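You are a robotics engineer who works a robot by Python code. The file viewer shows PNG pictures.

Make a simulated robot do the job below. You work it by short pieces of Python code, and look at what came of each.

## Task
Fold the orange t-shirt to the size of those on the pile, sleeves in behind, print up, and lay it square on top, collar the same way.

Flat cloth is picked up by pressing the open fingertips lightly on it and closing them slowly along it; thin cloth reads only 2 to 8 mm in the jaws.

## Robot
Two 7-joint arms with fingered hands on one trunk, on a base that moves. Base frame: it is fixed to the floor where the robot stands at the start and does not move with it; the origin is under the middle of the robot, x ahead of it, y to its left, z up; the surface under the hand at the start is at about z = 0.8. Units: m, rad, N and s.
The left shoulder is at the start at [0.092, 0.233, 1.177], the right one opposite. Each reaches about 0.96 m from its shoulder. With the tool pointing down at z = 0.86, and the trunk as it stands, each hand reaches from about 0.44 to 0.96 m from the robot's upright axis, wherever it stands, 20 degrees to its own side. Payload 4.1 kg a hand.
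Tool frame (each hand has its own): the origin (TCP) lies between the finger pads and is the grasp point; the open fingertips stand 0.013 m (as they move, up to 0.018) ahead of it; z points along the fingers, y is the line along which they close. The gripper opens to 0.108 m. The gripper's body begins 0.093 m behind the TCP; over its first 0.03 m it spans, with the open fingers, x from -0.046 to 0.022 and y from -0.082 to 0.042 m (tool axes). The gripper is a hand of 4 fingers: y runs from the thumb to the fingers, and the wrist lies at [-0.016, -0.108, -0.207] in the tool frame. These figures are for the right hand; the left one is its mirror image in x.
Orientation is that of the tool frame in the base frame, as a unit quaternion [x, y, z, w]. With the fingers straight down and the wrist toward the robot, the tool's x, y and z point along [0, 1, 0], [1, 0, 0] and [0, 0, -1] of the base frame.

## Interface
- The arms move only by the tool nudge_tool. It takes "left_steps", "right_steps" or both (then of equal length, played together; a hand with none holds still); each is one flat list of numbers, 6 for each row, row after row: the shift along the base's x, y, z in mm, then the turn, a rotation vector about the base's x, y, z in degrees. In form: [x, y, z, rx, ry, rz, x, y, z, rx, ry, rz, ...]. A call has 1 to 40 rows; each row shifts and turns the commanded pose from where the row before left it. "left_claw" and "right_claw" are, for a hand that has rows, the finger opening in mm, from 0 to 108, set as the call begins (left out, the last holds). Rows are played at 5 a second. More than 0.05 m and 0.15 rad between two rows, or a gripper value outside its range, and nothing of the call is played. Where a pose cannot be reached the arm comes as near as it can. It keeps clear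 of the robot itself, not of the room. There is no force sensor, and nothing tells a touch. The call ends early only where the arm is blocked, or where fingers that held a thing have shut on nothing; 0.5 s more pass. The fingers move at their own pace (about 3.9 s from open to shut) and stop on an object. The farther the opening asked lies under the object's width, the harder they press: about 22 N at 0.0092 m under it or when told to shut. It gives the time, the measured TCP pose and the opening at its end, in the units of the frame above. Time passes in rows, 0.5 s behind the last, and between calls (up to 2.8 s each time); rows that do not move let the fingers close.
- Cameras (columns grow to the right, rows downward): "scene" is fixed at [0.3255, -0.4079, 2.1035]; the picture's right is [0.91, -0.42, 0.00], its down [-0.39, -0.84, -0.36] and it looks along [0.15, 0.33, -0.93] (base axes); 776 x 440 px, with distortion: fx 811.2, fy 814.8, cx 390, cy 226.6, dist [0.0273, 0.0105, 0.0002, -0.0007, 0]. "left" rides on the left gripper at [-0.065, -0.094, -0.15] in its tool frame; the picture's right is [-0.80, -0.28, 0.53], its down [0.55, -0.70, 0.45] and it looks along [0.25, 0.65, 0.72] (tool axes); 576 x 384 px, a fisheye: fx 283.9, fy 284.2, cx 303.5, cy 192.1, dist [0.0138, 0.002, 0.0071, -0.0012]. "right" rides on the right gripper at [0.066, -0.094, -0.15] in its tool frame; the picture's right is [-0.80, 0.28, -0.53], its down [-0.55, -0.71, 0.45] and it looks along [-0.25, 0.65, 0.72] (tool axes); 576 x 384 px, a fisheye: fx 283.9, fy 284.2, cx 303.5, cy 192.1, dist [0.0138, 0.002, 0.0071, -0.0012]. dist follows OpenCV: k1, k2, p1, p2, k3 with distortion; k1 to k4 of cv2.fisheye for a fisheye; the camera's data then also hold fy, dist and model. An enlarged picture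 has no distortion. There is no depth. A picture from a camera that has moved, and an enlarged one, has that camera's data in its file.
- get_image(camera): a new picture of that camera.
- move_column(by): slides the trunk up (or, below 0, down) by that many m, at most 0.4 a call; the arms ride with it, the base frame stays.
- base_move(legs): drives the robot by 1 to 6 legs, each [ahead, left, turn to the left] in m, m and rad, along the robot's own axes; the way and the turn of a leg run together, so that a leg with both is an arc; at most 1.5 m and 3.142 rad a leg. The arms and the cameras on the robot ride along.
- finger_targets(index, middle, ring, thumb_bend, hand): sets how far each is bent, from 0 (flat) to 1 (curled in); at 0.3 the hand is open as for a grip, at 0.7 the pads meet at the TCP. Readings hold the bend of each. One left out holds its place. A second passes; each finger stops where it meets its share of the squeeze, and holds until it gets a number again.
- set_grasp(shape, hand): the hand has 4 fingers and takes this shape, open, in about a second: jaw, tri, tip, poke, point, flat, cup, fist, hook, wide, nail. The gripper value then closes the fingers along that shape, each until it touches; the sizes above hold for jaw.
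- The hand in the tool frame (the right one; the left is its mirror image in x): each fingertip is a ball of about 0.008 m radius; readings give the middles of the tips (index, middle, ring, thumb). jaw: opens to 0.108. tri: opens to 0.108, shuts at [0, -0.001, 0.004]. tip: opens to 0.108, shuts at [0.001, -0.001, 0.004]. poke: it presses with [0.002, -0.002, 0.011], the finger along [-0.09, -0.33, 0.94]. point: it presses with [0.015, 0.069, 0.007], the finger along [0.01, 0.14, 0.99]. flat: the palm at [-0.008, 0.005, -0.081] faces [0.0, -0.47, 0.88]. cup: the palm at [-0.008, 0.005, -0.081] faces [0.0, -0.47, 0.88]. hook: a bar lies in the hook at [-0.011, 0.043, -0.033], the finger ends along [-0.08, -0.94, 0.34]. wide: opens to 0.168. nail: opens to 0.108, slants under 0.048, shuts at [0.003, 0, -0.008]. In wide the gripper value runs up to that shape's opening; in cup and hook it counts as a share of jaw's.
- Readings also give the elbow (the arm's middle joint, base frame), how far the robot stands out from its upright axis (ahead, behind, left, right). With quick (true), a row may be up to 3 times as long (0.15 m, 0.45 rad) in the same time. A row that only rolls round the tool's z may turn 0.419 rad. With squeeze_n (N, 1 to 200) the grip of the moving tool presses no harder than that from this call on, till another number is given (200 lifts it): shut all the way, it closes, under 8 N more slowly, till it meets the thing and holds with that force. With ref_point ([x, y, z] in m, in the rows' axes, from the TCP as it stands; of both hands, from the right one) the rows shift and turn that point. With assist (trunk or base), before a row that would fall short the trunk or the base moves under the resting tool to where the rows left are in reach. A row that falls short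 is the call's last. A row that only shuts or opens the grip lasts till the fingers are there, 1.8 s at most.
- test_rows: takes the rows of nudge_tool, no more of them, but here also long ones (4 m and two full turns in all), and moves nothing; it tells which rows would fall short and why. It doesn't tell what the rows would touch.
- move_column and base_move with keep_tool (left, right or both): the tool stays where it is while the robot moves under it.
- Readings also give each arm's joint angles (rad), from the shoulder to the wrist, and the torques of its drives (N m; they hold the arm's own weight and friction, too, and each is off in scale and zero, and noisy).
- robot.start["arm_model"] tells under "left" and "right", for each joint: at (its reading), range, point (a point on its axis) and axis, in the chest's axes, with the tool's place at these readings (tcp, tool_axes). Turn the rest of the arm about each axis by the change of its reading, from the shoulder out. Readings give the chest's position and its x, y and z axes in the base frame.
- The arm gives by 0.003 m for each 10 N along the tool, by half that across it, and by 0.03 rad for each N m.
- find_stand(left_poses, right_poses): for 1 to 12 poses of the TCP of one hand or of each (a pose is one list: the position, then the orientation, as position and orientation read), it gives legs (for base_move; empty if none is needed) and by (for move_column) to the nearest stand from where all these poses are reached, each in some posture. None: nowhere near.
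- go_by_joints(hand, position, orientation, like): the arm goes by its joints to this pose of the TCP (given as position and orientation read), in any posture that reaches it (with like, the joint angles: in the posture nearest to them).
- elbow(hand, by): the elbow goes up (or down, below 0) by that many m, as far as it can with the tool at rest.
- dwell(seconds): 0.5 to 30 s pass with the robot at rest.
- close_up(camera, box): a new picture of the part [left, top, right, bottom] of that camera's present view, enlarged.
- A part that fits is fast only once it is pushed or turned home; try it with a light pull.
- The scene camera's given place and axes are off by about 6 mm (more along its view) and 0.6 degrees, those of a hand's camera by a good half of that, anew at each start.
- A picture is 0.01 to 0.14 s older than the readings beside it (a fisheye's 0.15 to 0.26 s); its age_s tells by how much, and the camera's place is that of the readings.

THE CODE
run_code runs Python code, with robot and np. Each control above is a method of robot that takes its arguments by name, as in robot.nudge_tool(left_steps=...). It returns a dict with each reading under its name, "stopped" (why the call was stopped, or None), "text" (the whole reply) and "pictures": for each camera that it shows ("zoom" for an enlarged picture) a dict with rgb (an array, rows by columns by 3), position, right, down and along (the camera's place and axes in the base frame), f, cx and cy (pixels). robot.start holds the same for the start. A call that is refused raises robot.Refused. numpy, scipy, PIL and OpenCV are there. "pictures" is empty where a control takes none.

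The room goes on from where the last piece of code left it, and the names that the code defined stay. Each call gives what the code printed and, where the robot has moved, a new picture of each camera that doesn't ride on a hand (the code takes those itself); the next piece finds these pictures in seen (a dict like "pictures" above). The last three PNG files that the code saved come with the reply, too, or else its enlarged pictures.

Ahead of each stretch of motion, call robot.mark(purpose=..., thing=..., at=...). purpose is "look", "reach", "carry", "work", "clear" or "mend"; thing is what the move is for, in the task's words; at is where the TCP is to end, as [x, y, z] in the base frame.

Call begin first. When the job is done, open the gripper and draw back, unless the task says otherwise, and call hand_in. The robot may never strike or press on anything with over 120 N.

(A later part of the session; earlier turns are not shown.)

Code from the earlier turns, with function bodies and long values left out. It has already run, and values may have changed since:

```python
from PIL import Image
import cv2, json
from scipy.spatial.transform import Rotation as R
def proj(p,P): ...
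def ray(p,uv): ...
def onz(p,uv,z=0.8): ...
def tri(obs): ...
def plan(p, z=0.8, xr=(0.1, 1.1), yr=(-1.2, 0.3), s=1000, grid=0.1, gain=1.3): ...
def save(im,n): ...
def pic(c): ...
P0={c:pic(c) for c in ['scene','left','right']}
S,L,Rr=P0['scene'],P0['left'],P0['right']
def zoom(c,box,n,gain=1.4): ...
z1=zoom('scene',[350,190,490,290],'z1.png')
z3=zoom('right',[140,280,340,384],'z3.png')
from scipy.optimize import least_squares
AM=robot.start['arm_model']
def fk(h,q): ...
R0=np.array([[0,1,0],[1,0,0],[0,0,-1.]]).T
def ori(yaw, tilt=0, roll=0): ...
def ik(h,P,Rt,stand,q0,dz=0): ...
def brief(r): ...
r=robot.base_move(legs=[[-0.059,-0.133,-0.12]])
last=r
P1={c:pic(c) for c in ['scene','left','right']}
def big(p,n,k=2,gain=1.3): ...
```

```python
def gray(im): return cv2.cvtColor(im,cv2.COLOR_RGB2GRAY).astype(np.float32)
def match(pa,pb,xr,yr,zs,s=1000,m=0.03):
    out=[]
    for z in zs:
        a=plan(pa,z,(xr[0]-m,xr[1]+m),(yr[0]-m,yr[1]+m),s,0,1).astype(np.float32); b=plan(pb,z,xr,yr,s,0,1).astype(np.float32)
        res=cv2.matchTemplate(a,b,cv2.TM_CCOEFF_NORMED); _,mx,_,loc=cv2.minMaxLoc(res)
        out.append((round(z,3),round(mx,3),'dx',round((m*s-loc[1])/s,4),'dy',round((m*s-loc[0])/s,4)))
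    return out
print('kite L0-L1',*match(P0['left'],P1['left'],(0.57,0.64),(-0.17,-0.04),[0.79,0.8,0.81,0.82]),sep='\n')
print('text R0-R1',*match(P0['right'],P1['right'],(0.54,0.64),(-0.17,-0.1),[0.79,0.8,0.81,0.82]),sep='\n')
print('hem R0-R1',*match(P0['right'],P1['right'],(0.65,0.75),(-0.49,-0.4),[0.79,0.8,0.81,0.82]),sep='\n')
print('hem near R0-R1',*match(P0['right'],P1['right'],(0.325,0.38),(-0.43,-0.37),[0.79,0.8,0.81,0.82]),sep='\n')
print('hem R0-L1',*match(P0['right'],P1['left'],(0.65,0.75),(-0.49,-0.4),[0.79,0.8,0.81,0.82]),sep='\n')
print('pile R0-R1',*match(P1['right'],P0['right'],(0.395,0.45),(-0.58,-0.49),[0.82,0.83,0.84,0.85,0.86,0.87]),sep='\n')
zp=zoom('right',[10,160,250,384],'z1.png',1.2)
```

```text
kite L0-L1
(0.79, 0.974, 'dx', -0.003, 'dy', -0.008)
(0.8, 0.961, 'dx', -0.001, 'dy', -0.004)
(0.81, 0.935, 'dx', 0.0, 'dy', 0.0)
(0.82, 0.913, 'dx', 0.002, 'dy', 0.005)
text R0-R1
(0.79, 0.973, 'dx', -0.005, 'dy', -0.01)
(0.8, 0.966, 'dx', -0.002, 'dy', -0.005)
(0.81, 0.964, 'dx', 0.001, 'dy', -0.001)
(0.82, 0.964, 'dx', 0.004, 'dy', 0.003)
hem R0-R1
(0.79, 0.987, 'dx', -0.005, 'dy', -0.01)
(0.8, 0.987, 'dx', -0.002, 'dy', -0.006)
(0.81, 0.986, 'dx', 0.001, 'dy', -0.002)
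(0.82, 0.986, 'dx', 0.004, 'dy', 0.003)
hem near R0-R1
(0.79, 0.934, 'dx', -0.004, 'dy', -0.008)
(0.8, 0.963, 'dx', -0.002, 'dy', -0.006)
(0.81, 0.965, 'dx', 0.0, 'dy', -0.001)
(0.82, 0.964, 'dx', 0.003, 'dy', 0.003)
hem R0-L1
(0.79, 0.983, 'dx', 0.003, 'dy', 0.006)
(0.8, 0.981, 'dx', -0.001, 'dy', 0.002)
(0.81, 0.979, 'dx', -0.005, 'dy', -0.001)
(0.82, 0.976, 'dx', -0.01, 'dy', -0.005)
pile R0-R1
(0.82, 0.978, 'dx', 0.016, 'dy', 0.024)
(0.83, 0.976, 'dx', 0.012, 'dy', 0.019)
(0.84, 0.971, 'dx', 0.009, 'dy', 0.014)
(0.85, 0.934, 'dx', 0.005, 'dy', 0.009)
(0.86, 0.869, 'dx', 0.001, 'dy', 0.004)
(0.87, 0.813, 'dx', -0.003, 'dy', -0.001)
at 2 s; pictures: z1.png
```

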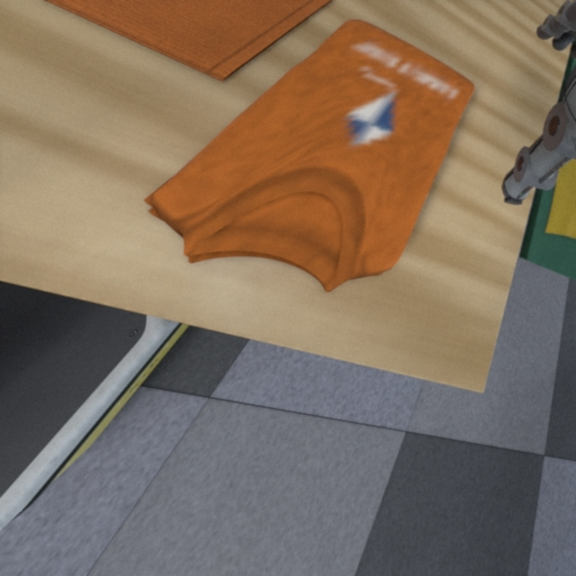

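```python
TH=np.radians(-6.9)
EV=np.array([np.cos(TH),np.sin(TH),0]); EU=np.array([-np.sin(TH),np.cos(TH),0]); O=np.array([0.519,-0.427,0])
def W(u,v,z): return O+u*EU+v*EV+np.array([0,0,z])
def UV(P): d=np.asarray(P)-O; return np.array([d@EU,d@EV,P[2]])
def tplan(p,z=0.808,ur=(-0.1,0.62),vr=(-0.38,0.40),s=1200,grid=0.05,gain=1.3):
    vs=np.arange(vr[1],vr[0],-1/s); us=np.arange(ur[1],ur[0],-1/s)
    V,U=np.meshgrid(vs,us,indexing='ij'); P=O+U[...,None]*EU+V[...,None]*EV+np.array([0,0,z])
    uv=proj(p,P).astype(np.float32)
    im=np.clip(cv2.remap(p['rgb'],uv[...,0],uv[...,1],cv2.INTER_CUBIC)*gain,0,255).astype(np.uint8)
    if grid:
        o=im.copy()
        for x in np.arange(np.ceil(vr[0]/grid)*grid,vr[1]+1e-9,grid):
            r=int(round((vr[1]-x)*s)); cv2.line(o,(0,r),(im.shape[1],r),(0,255,255),1)
            for t in(im,o): cv2.putText(t,f'{x:.2f}',(2,r-2),0,0.42,(255,255,0),1)
        for y in np.arange(np.ceil(ur[0]/grid)*grid,ur[1]+1e-9,grid):
            c=int(round((ur[1]-y)*s)); cv2.line(o,(c,0),(c,im.shape[0]),(0,255,255),1)
            for t in(im,o): cv2.putText(t,f'{y:.2f}',(c+2,12),0,0.42,(255,255,0),1)
        im=cv2.addWeighted(im,0.75,o,0.25,0)
    return im
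save(tplan(zp,0.86,(-0.3,0.05),(-0.4,-0.02),2400,0.02),'a.png')
save(np.hstack([tplan(P0['left'],0.806,(0.2,0.62)),tplan(P0['right'],0.806)]),'b.png')
# correct the scene camera against the hand cameras
pairs=[((426,278),(0.565,-0.045)),((440,316),(0.559,-0.113)),((582.5,233.5),(0.842,-0.086))]
save(tplan(P0['scene'],0.806),'c.png')
```

```text
at 2 s; pictures: a.png, b.png, c.png
```

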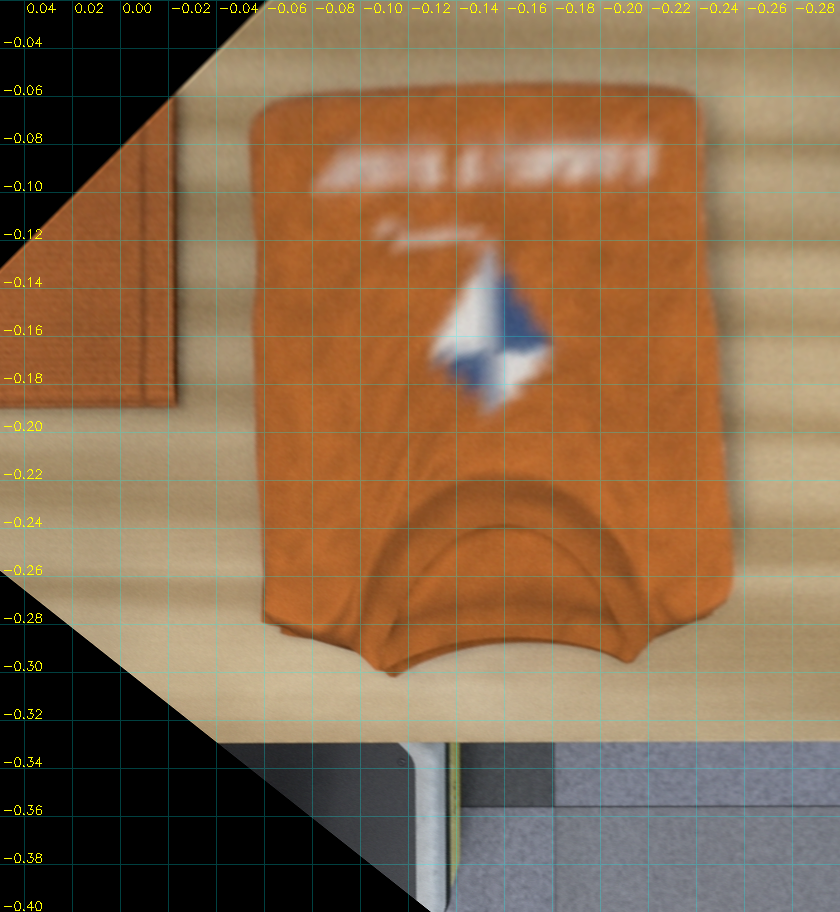

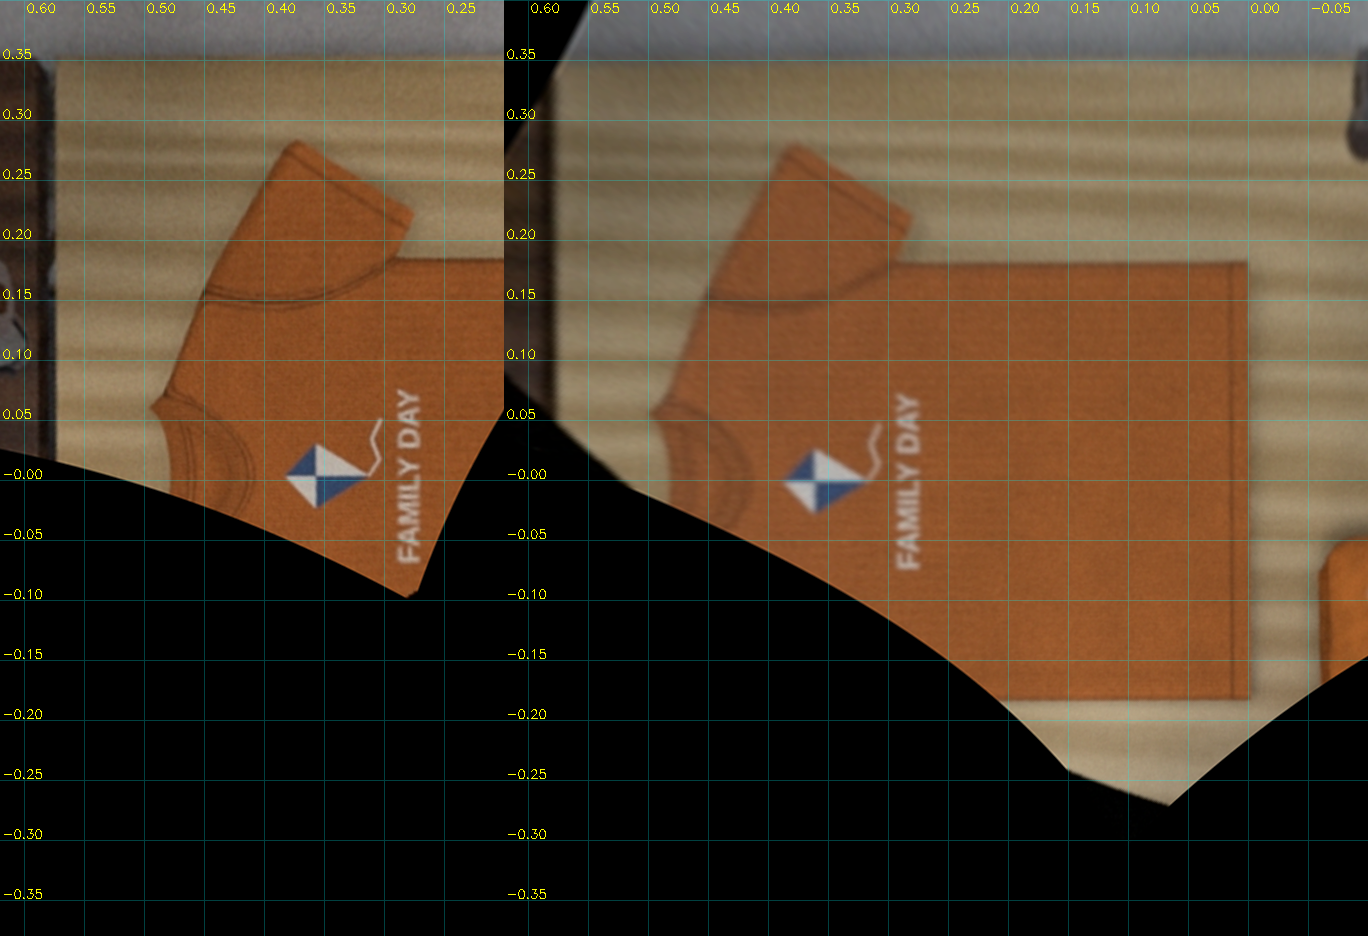

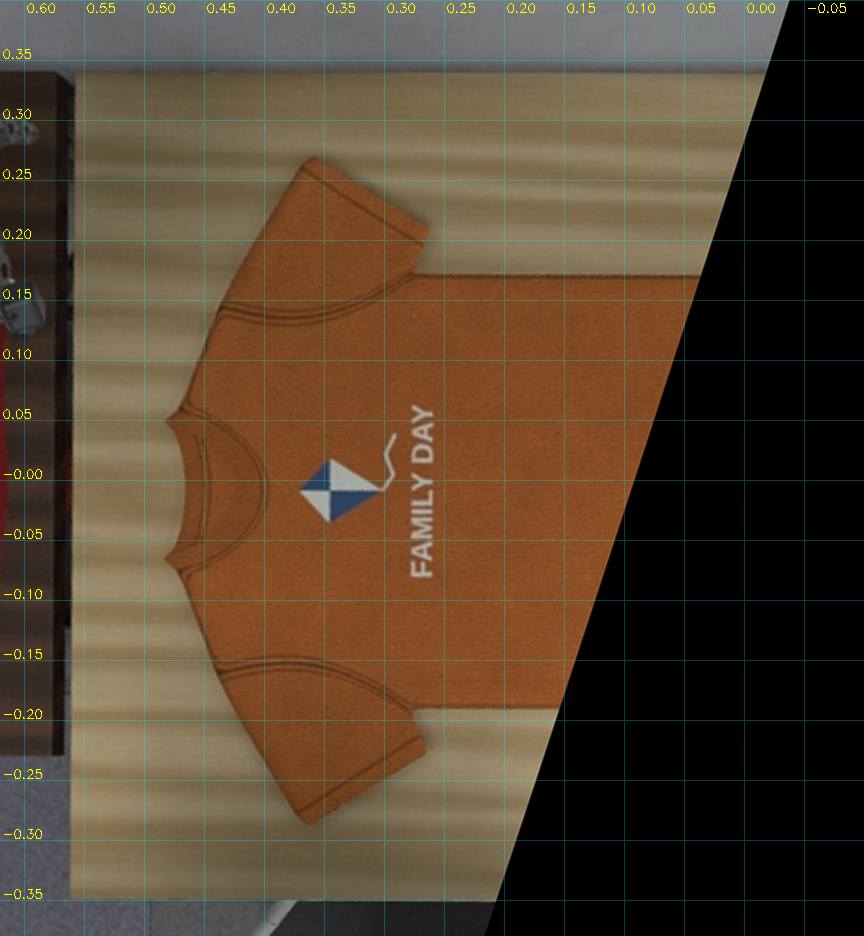

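```python
from scipy.spatial.transform import Slerp
YAW=np.degrees(TH)
def pose(r,h): return np.array(r[h+'_position']),R.from_quat(r[h+'_orientation']).as_matrix()
cmd={h:pose(last,h) for h in ['left','right']}
def seg(a,b,n,ease=True):
    s=np.arange(1,n+1)/n
    if ease: s=0.5*s+0.5*(1-np.cos(np.pi*s))/2
    sl=Slerp([0,1],R.from_matrix([a[1],b[1]]))
    return [(a[0]+(b[0]-a[0])*t,sl(min(t,1)).as_matrix()) for t in s]
def torows(start,ps):
    out=[]; p0,r0=start
    for p,r in ps:
        out+=list((p-p0)*1000)+list(np.degrees(R.from_matrix(r@r0.T).as_rotvec())); p0,r0=p,r
    return [round(float(x),3) for x in out]
def run(left=None,right=None,lc=None,rc=None,show=True,**kw):
    global last
    a={}
    if left is not None: a['left_steps']=torows(cmd['left'],left)
    if right is not None: a['right_steps']=torows(cmd['right'],right)
    if lc is not None: a['left_claw']=lc
    if rc is not None: a['right_claw']=rc
    r=robot.nudge_tool(**a,**kw); last=r
    for h,ps in(('left',left),('right',right)):
        if ps is not None: cmd[h]=ps[-1] if r['stopped'] is None else pose(r,h)
    if show: rep(r)
    return r
def rep(r):
    if r['stopped']: print('STOPPED',r['stopped'],r['text'][:600])
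    for h in['left','right']:
        p,m=pose(r,h)
        print(f"t{r['clock']}",h,'uvz',UV(p).round(4),'err mm',((p-cmd[h][0])*1000).round(1),'rot',np.degrees(R.from_matrix(m@cmd[h][1].T).as_rotvec()).round(1),'w',r[h+'_width'],'bend',r[h+'_bend'],'tq',r[h+'_joint torques'])
def test(left=None,right=None):
    a={}
    if left is not None: a['left_steps']=torows(cmd['left'],left)
    if right is not None: a['right_steps']=torows(cmd['right'],right)
    print(robot.test_rows(**a)['text'])
def T(u,v,z,yaw=0,tilt=0,roll=0): return (W(u,v,z),ori(YAW+yaw,tilt,roll))
def flip(u): return [T(u,0.097,0.88),T(u,0.097,0.812),T(u,0.17,1.0),T(u,0.27,1.18,0,15),T(u,0.08,1.0,0,25),T(u,-0.12,0.83,0,40)]
test(left=flip(0.448)); test(right=flip(0.022))
stand=(-0.069,-0.130,-6.8)
for q0 in ([0.85,0.91,1.06,1.77,-0.61,-1.14,-1.13],[0.85,0.91,1.06,1.77,-0.61,1.14,-1.13],[0.85,0.91,-1.06,1.77,0.61,-1.14,1.13]):
    q=np.array(q0)
    for P,Rt in flip(0.022):
        q,e,pts=ik('right',P,Rt,stand,q); print(round(e,4),q.round(2),pts[3].round(2))
    print()
```

```text
every row is in reach
left fingertips at the last pose, as now bent (base frame): [[0.5, 0.018, 0.867], [0.502, 0.037, 0.867], [0.503, 0.055, 0.871], [0.408, 0.045, 0.791]]
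right hand would fall short: row 1, 2, 3, 4, 5, 6 (row 1: joint 1, 2 at its end (1 is at the shoulder); short by 0.13 m and 0.0 rad; another posture of the arm reaches the last pose; with assist the robot looks for a place from which the rows are in reach)
right fingertips at the last pose, as now bent (base frame): [[0.451, -0.387, 0.867], [0.449, -0.406, 0.868], [0.445, -0.424, 0.871], [0.355, -0.392, 0.79]]
0.0 [ 0.89 -0.37  0.59  1.59 -0.48 -1.55 -0.3 ] [ 0.27 -0.24  0.93]
0.0 [ 0.78 -0.37  0.55  1.54 -0.43 -1.41 -0.28] [ 0.24 -0.25  0.91]
0.0 [ 1.17 -0.18  0.58  1.31 -0.42 -1.64 -0.17] [ 0.34 -0.29  1.02]
0.0 [ 1.5   0.03  0.55  0.92 -0.33 -1.4  -0.04] [ 0.38 -0.33  1.15]
0.0 [ 0.77 -0.37  0.35  1.99 -0.34 -1.48 -0.28] [ 0.24 -0.24  0.91]
0.0 [-0.36 -0.37 -0.18  2.39 -0.06 -0.75 -0.34] [-0.09 -0.22  0.81]

0.0 [ 0.92  0.82 -0.66  1.54 -2.37  1.33 -2.44] [ 0.25 -0.63  1.04]
0.0 [ 0.84  0.77 -0.7   1.49 -2.44  1.22 -2.43] [ 0.24 -0.62  1.01]
0.0 [ 1.17  0.75 -0.61  1.24 -2.28  1.4  -2.63] [ 0.31 -0.59  1.11]
0.0 [ 1.49  0.67 -0.56  0.83 -2.34  1.23 -2.84] [ 0.34 -0.53  1.21]
0.0 [ 0.83  0.9  -0.47  1.97 -2.65  1.35 -2.29] [ 0.22 -0.66  1.04]
0.0406 [-0.28  0.36  0.03  2.36 -2.83  0.73 -2.97] [-0.12 -0.5   0.81]

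0.0 [ 0.97  0.89 -1.03  1.83  0.69 -1.29  1.15] [ 0.25 -0.64  1.06]
0.0 [ 0.89  0.83 -1.08  1.75  0.58 -1.19  1.17] [ 0.24 -0.63  1.02]
0.0 [ 1.21  0.83 -0.96  1.58  0.91 -1.35  0.96] [ 0.3  -0.6   1.12]
0.0 [ 1.5   0.73 -0.95  1.18  0.9  -1.21  0.77] [ 0.34 -0.54  1.21]
0.0 [ 0.85  0.94 -0.87  2.12  0.27 -1.35  1.25] [ 0.21 -0.66  1.04]
0.0 [ 0.23  0.96 -1.17  2.28 -0.82 -1.27  1.64] [ 0.03 -0.68  0.93]
at 2 s; pictures: scene
```

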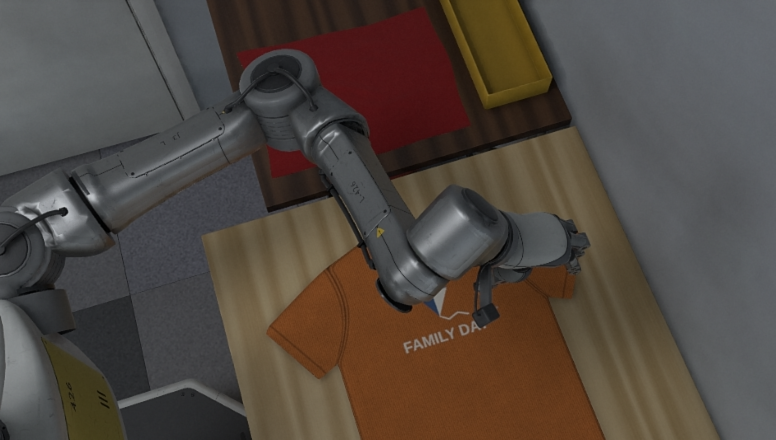

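```python
robot.mark(purpose='reach',thing='orange t-shirt, far shoulder',at=list(W(0.448,0.097,0.85)))
r=run(left=seg(cmd['left'],T(0.448,0.097,0.85),10),lc=60)
print(r['left_fingertips'])
robot.mark(purpose='reach',thing='orange t-shirt, hem',at=list(W(0.022,0.097,0.96)))
tp=T(0.022,0.097,0.96)
r=robot.go_by_joints(hand='right',position=list(tp[0]),orientation=list(R.from_matrix(tp[1]).as_quat()),like=[1.05,0.92,-1.0,1.85,0.75,-1.35,1.15]); last=r
cmd['right']=tp; rep(r); brief(r)
P2={c:pic(c) for c in ['left','right']}
big(P2['right'],'r.png'); big(P2['left'],'l.png')
```

```text
t5.1 left uvz [0.4483 0.0953 0.8515] err mm [-1.6  0.5  1.5] rot [0.1 0.1 0.1] w 0.0597 bend [0.48, 0.48, 0.48, 0.48] tq [21.33, 10.58, 9.01, 2.03, -1.32, 0.34, 0.11]
t5.1 right uvz [-0.2494 -0.1403  1.054 ] err mm [-0.5 -0.4 -0.2] rot [0. 0. 0.] w 0.108 bend [0.3, 0.3, 0.3, 0.3] tq [6.99, 16.15, 7.55, -6.12, 0.91, -1.0, 0.15]
[[-0.0089, 0.0377, 0.005], [0.01, 0.037, 0.0045], [0.0273, 0.0388, 0.0002], [0.0043, -0.0388, 0.0037]]
t9.0 left uvz [0.4489 0.0955 0.8514] err mm [-1.4  1.1  1.4] rot [0.1 0.1 0.1] w 0.0597 bend [0.48, 0.48, 0.48, 0.48] tq [21.72, 11.03, 9.23, 1.86, -1.33, 0.41, 0.03]
t9.0 right uvz [0.0224 0.0971 0.9601] err mm [0.2 0.4 0.1] rot [ 0.1 -0.1  0.1] w 0.108 bend [0.3, 0.3, 0.3, 0.3] tq [21.24, 10.75, 11.89, 0.93, -1.29, 0.2, 0.2]
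t 9.0 stopped None base [-0.0682, -0.1316, -0.118] chest [-0.0621, -0.1284, 1.1583]
left [0.6677, 0.0072, 0.8514] [0.748, 0.664, 0.0, -0.001] w 0.0597 bend [0.48, 0.48, 0.48, 0.48] 
   q [0.915, 0.902, -1.033, 1.824, 0.654, -1.239, 1.14] tq [21.72, 11.03, 9.23, 1.86, -1.33, 0.41, 0.03] elbow [0.347, 0.304, 1.044]
right [0.6181, -0.4164, 0.9601] [0.748, 0.664, 0.001, 0.0] w 0.108 bend [0.3, 0.3, 0.3, 0.3] 
   q [1.063, 0.929, -0.942, 1.897, 0.82, -1.412, 1.119] tq [21.24, 10.75, 11.89, 0.93, -1.29, 0.2, 0.2] elbow [0.255, -0.643, 1.095]
at 9 s; pictures: scene, r.png, l.png
```

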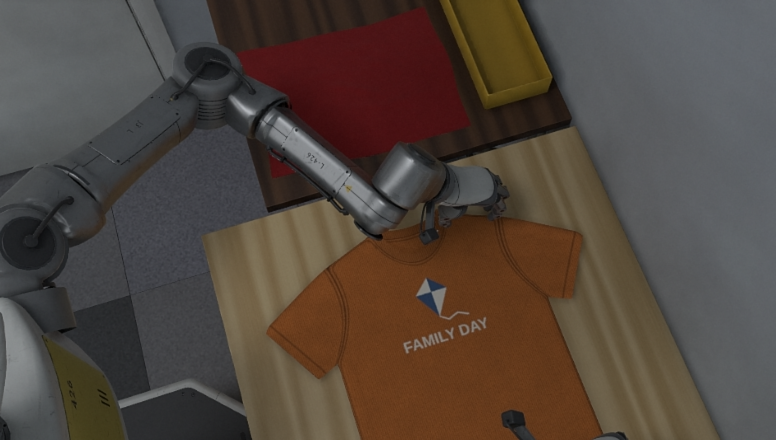

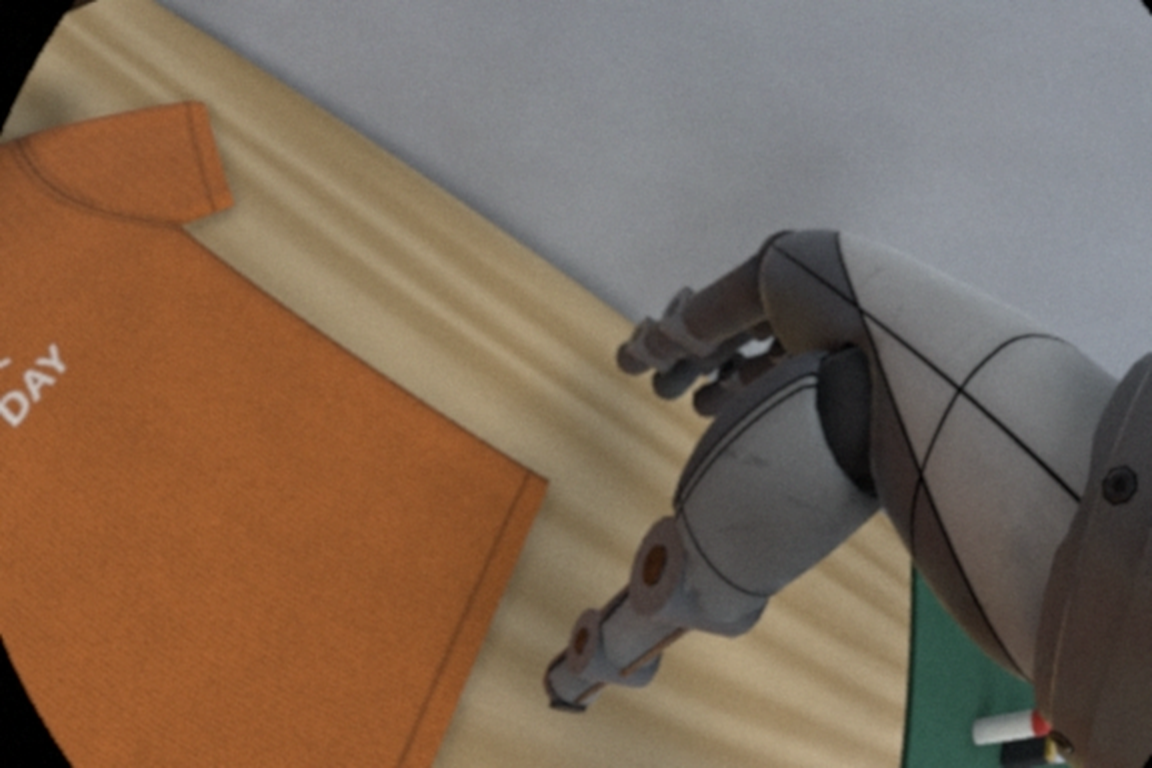

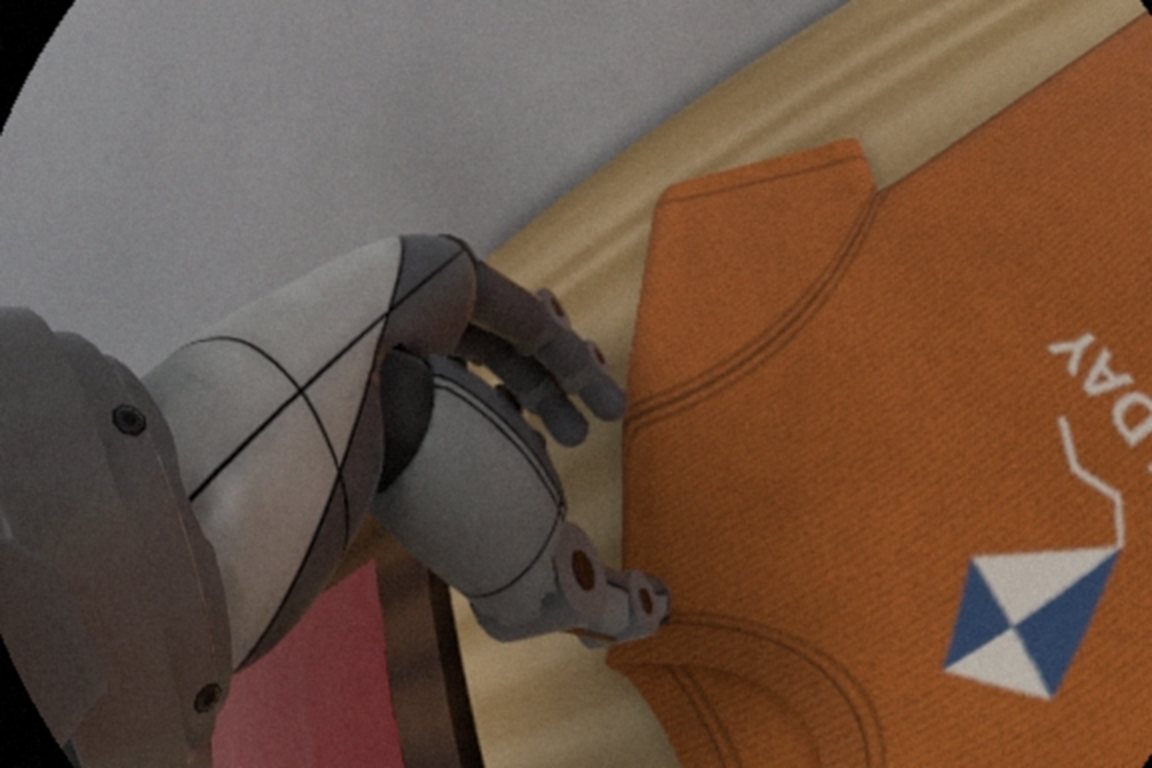

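```python
zs=[0.798,0.802,0.806,0.81]
print('kite L0-L2',*match(P2['left'],P0['left'],(0.54,0.62),(-0.13,-0.04),zs,s=2000,m=0.015),sep='\n')
print('cuff L0-L2',*match(P2['left'],P0['left'],(0.72,0.86),(-0.19,-0.06),zs,s=2000,m=0.015),sep='\n')
print('hem R0-R2',*match(P2['right'],P0['right'],(0.65,0.73),(-0.47,-0.4),zs,s=2000,m=0.015),sep='\n')
for n,obs in {'kite left':[(P0['left'],(496.5,327.5)),(P2['left'],(486.5,278.5))],'kite bot':[(P0['left'],(528.5,331)),(P2['left'],(560,273.5))],'kite top':[(P0['left'],(487.3,351.5)),(P2['left'],(472.3,334))],'hem':[(P0['right'],(252,178.3)),(P2['right'],(274.3,240.3))]}.items():
    X,e=tri(obs); print(n,UV(X).round(4),e)
save(np.hstack([tplan(P2['left'],0.804,(0.25,0.55),(-0.05,0.35),2000,0.025),tplan(P2['right'],0.804,(-0.05,0.35),(-0.05,0.35),2000,0.025)]),'a.png')
```

```text
kite L0-L2
(0.798, 0.949, 'dx', 0.0, 'dy', 0.0)
(0.802, 0.94, 'dx', 0.0, 'dy', 0.0005)
(0.806, 0.928, 'dx', -0.0005, 'dy', 0.001)
(0.81, 0.908, 'dx', -0.0005, 'dy', 0.0015)
cuff L0-L2
(0.798, 0.957, 'dx', 0.0025, 'dy', -0.0015)
(0.802, 0.959, 'dx', -0.0005, 'dy', -0.001)
(0.806, 0.957, 'dx', -0.0035, 'dy', 0.0)
(0.81, 0.952, 'dx', -0.0065, 'dy', 0.0005)
hem R0-R2
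(0.798, 0.952, 'dx', -0.0025, 'dy', -0.0065)
(0.802, 0.951, 'dx', -0.0015, 'dy', -0.0055)
(0.806, 0.951, 'dx', -0.0005, 'dy', -0.0045)
(0.81, 0.949, 'dx', 0.0005, 'dy', -0.0035)
kite left [0.3555 0.0301 0.7971] [array([-0.3,  0. ]), array([ 0.6, -0.2])]
kite bot [0.3127 0.003  0.8014] [array([0.1, 0.1]), array([-0.2, -0.1])]
kite top [0.3817 0.003  0.8168] [array([-0.3,  0.3]), array([ 0.7, -0.7])]
hem [0.0015 0.1735 0.8193] [array([ 0.5, -0.2]), array([-0.7,  0.4])]
at 9 s; pictures: a.png
```

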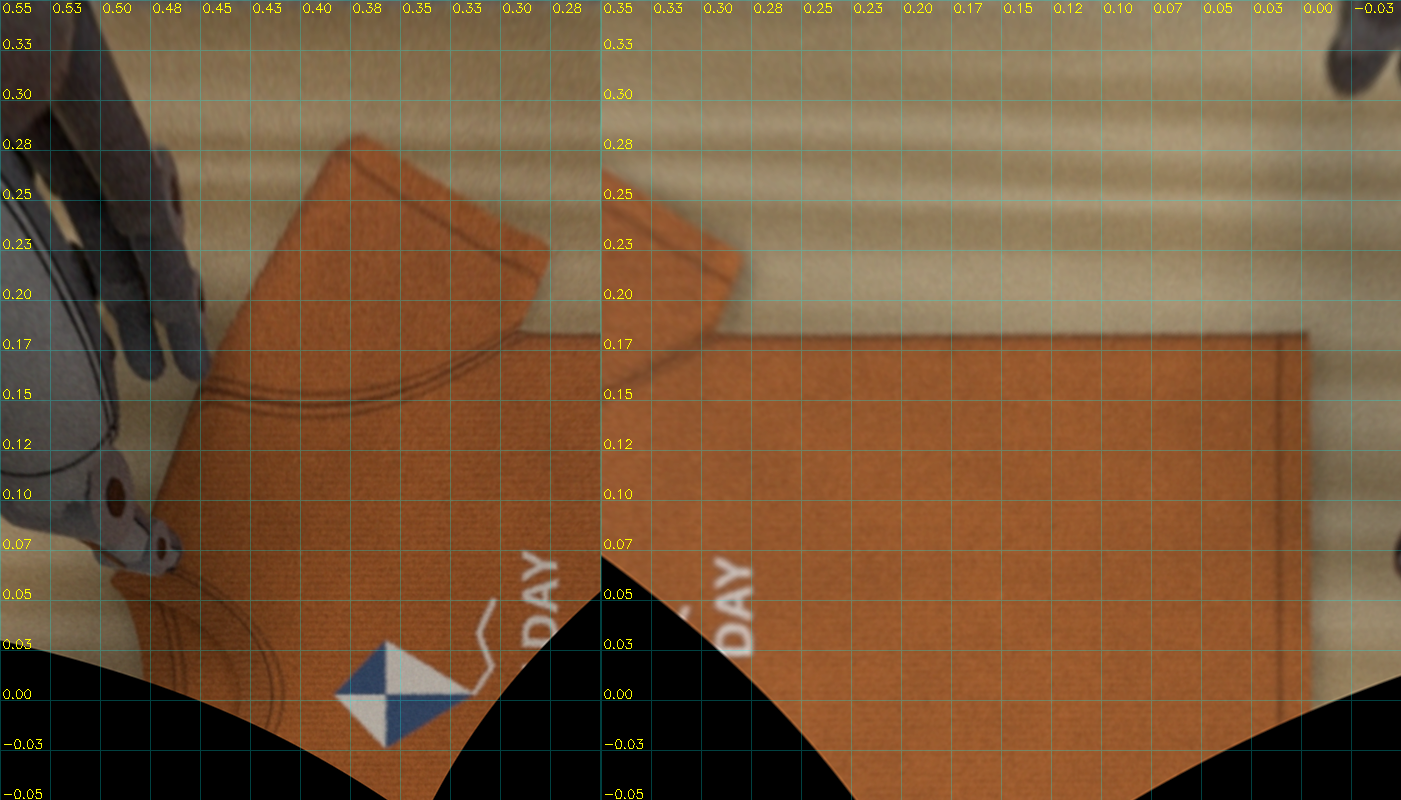

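```python
robot.mark(purpose='reach',thing='orange t-shirt, far fold line',at=list(W(0.02,0.097,0.812)))
r=run(left=seg(cmd['left'],T(0.447,0.099,0.820),10),right=seg(cmd['right'],T(0.020,0.098,0.820),10),lc=54,rc=54)
for z in (0.816,0.8135):
    r=run(left=[T(0.447,0.099,z)],right=[T(0.020,0.098,z)])
    print(r['left_fingertips'],r['right_fingertips'])
P3={c:pic(c) for c in ['left','right']}
big(P3['right'],'r.png'); big(P3['left'],'l.png')
```

```text
t11.6 left uvz [0.4475 0.0968 0.8214] err mm [-2.1  0.7  1.4] rot [0.1 0.1 0.1] w 0.0537 bend [0.5, 0.5, 0.5, 0.5] tq [20.45, 10.14, 8.15, 2.2, -1.36, 0.37, 0.12]
t11.6 right uvz [0.0207 0.0979 0.8199] err mm [ 0.   0.7 -0.1] rot [ 0.2 -0.   0.1] w 0.054 bend [0.5, 0.5, 0.5, 0.5] tq [20.68, 10.99, 11.47, 2.49, -1.29, 0.11, 0.18]
t12.2 left uvz [0.4479 0.097  0.8169] err mm [-1.9  1.1  0.9] rot [0.1 0.2 0.1] w 0.0537 bend [0.5, 0.5, 0.5, 0.5] tq [21.31, 10.73, 8.71, 1.74, -1.27, 0.45, 0.15]
t12.2 right uvz [0.0205 0.0979 0.816 ] err mm [0.  0.5 0. ] rot [ 0.2 -0.   0.1] w 0.054 bend [0.5, 0.5, 0.5, 0.5] tq [20.65, 9.95, 11.27, 2.19, -1.29, 0.14, 0.17]
[[-0.0089, 0.0343, 0.0056], [0.0096, 0.0343, 0.0038], [0.0275, 0.0357, -0.0008], [0.0024, -0.0351, 0.0034]] [[0.0075, 0.0351, 0.0055], [-0.0105, 0.0349, 0.0035], [-0.0272, 0.0349, 0.0001], [-0.0025, -0.0353, 0.0033]]
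t12.8 left uvz [0.4482 0.0968 0.8153] err mm [-2.1  1.4  1.8] rot [0.1 0.1 0.1] w 0.0537 bend [0.5, 0.5, 0.5, 0.5] tq [20.74, 10.08, 8.7, 2.52, -1.33, 0.47, 0.03]
t12.8 right uvz [0.0203 0.0978 0.815 ] err mm [-0.2  0.3  1.5] rot [ 0.1 -0.2  0.1] w 0.054 bend [0.5, 0.5, 0.5, 0.5] tq [18.57, 10.23, 10.45, 1.7, -0.97, -0.07, 0.09]
[[-0.0089, 0.0343, 0.0056], [0.0096, 0.0343, 0.0038], [0.0275, 0.0357, -0.0008], [0.0024, -0.0351, 0.0034]] [[0.0075, 0.0351, 0.0055], [-0.0105, 0.0349, 0.0035], [-0.0272, 0.0349, 0.0001], [-0.0025, -0.0353, 0.0033]]
at 13 s; pictures: scene, r.png, l.png
```

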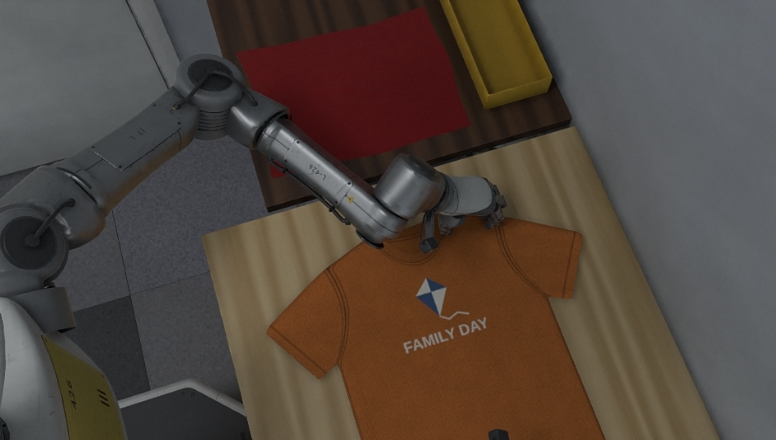

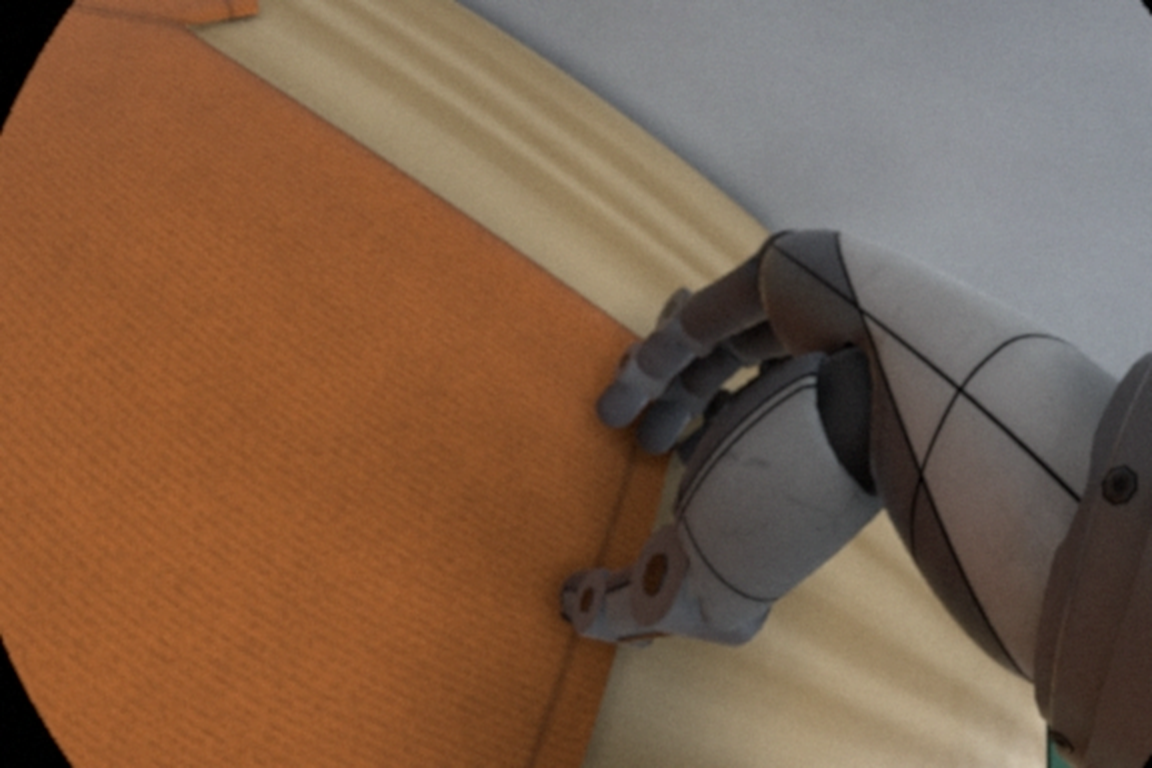

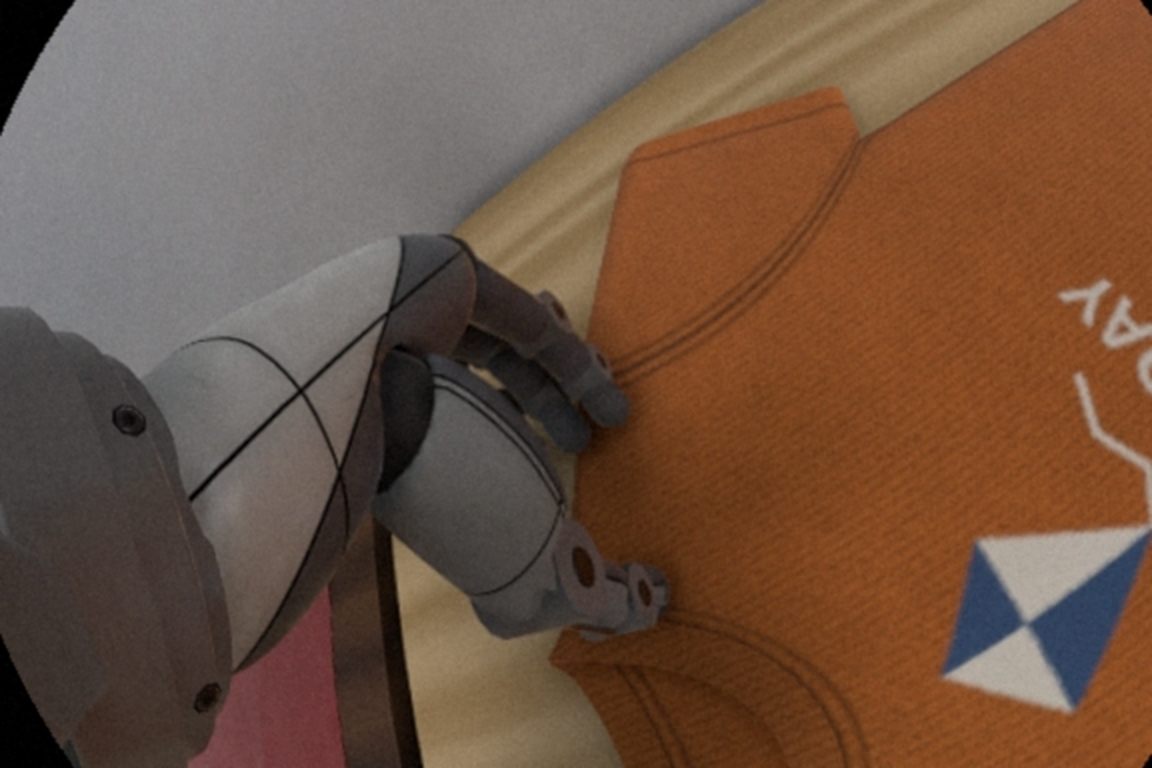

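```python
robot.mark(purpose='work',thing='orange t-shirt, pinch the far fold line',at=list(W(0.02,0.098,0.812)))
r=run(left=seg(cmd['left'],T(0.447,0.099,0.8108,0,1.7),2),right=seg(cmd['right'],T(0.020,0.098,0.8122,0,1.7),2))
r=run(left=seg(cmd['left'],T(0.447,0.099,0.8100,0,1.7),11,False),right=seg(cmd['right'],T(0.020,0.098,0.8114,0,1.7),11,False),lc=0,rc=0)
print(r['left_fingertips'],r['right_fingertips'])
P4={c:pic(c) for c in ['left','right']}
big(P4['right'],'r.png'); big(P4['left'],'l.png')
```

```text
t13.7 left uvz [0.4475 0.0971 0.8144] err mm [-1.8  0.7  3.6] rot [0.  0.2 0. ] w 0.0545 bend [0.5, 0.5, 0.5, 0.5] tq [19.51, 9.55, 7.86, 1.5, -0.96, 0.2, -0.03]
t13.7 right uvz [0.0204 0.0978 0.8148] err mm [-0.2  0.4  2.6] rot [0.2 0.1 0.1] w 0.055 bend [0.5, 0.5, 0.5, 0.49] tq [17.85, 9.86, 9.17, 0.79, -0.73, -0.18, 0.06]
t18.8 left uvz [0.4477 0.0968 0.815 ] err mm [-2.1  0.9  5. ] rot [ 0. -0.  0.] w 0.0 bend [0.71, 0.71, 0.72, 0.67] tq [17.47, 9.68, 6.57, 0.36, -0.69, 0.2, 0.04]
t18.8 right uvz [0.0209 0.0976 0.8155] err mm [-0.3  0.9  4.1] rot [ 0.2 -0.   0.1] w 0.0 bend [0.71, 0.71, 0.72, 0.68] tq [16.09, 9.63, 8.02, 0.56, -0.25, -0.44, 0.04]
[[-0.0084, -0.0005, 0.0032], [0.0073, 0.003, 0.0045], [0.0274, -0.0003, 0.0008], [-0.0002, -0.0161, 0.0041]] [[0.0096, 0.001, 0.0033], [-0.01, 0.0038, 0.0046], [-0.0268, -0.0007, 0.0013], [-0.0006, -0.0118, 0.0041]]
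at 19 s; pictures: scene, r.png, l.png
```

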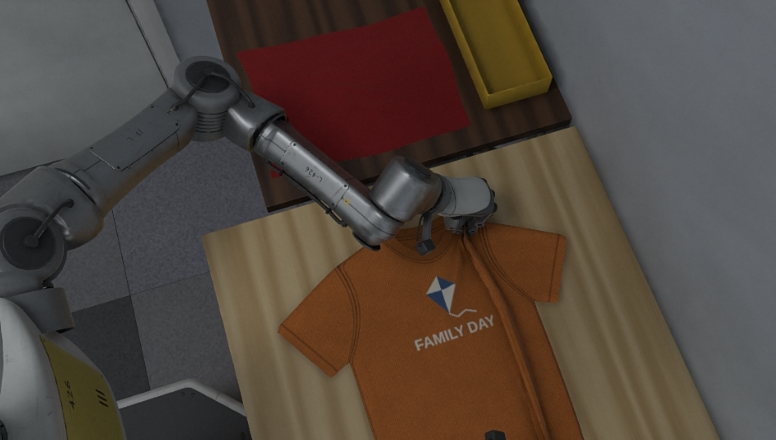

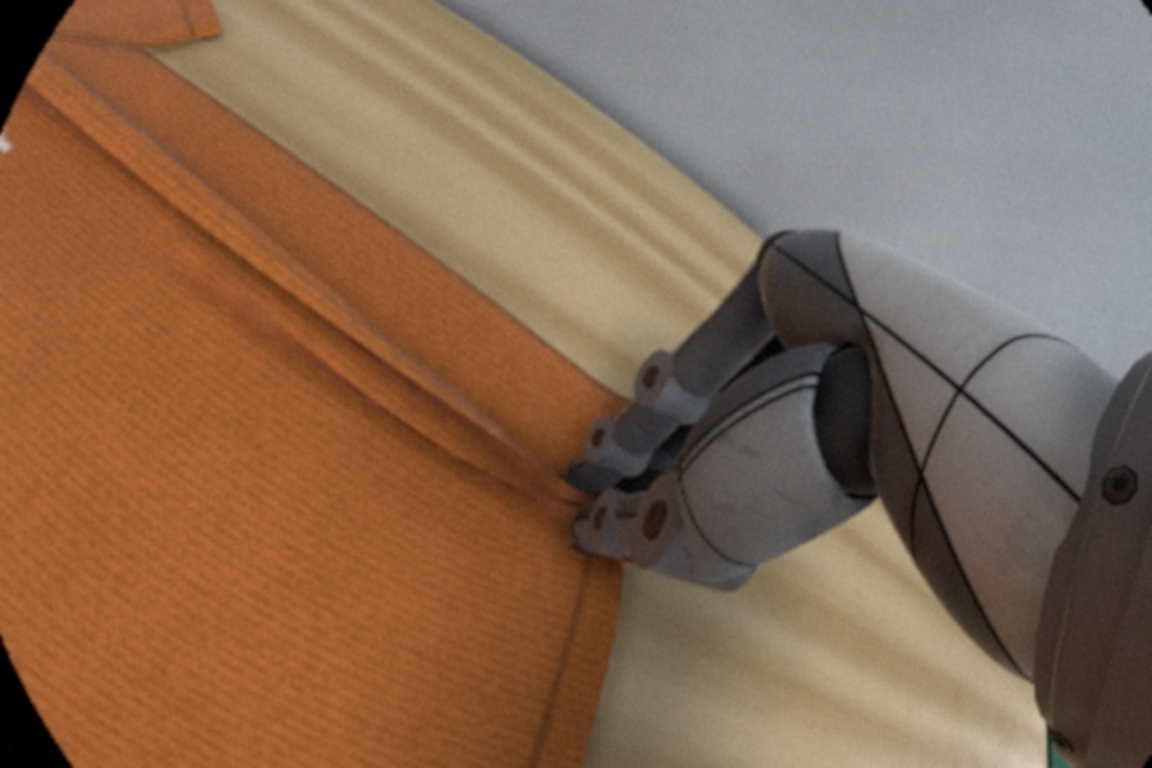

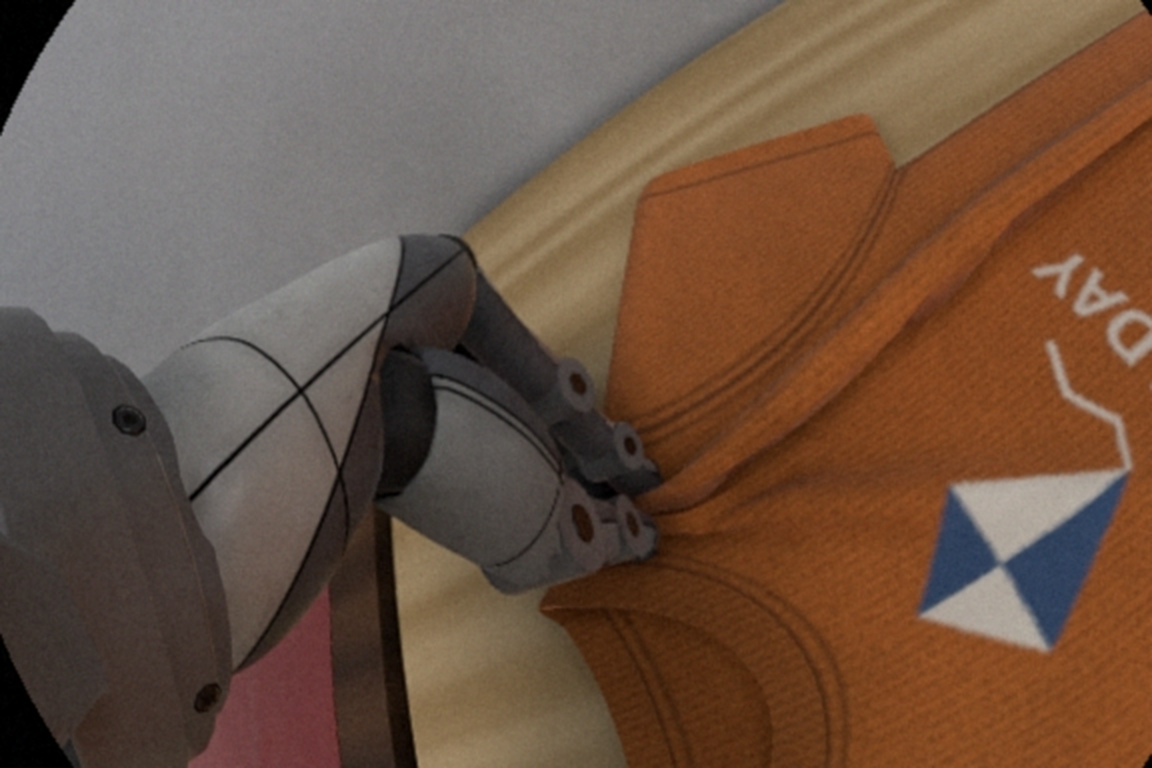

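```python
robot.mark(purpose='work',thing='orange t-shirt, lift by the fold line to turn it over',at=list(W(0.02,0.27,1.18)))
r=run(left=seg(cmd['left'],T(0.448,0.125,0.90,0,4),9),right=seg(cmd['right'],T(0.019,0.124,0.90,0,4),9))
print(r['left_fingertips'],r['right_fingertips'])
def look(n=None):
    Pn={c:pic(c) for c in ['scene','left','right']}
    big(Pn['right'],'r.png'); big(Pn['left'],'l.png'); return Pn
P5=look()
z=zoom('scene',[400,190,640,440],'z1.png')
```

```text
t21.2 left uvz [0.4487 0.1237 0.9008] err mm [-1.2  0.9  0.8] rot [0.1 0.3 0.2] w 0.0 bend [0.71, 0.7, 0.72, 0.67] tq [22.23, 9.64, 9.23, 1.74, -1.54, 0.33, 0.16]
t21.2 right uvz [0.0193 0.1242 0.9004] err mm [0.2 0.2 0.4] rot [ 0.1 -0.1  0.2] w 0.0 bend [0.7, 0.71, 0.72, 0.69] tq [21.14, 10.51, 11.91, 1.43, -1.45, 0.05, 0.14]
[[-0.0084, -0.0005, 0.0032], [0.0076, 0.0029, 0.0053], [0.0274, -0.0003, 0.0008], [0.0001, -0.015, 0.0037]] [[0.0086, 0.002, 0.0042], [-0.01, 0.0038, 0.0046], [-0.0268, -0.0007, 0.0013], [0.0017, -0.0109, 0.0038]]
at 23 s; pictures: scene, r.png, l.png, z1.png
```

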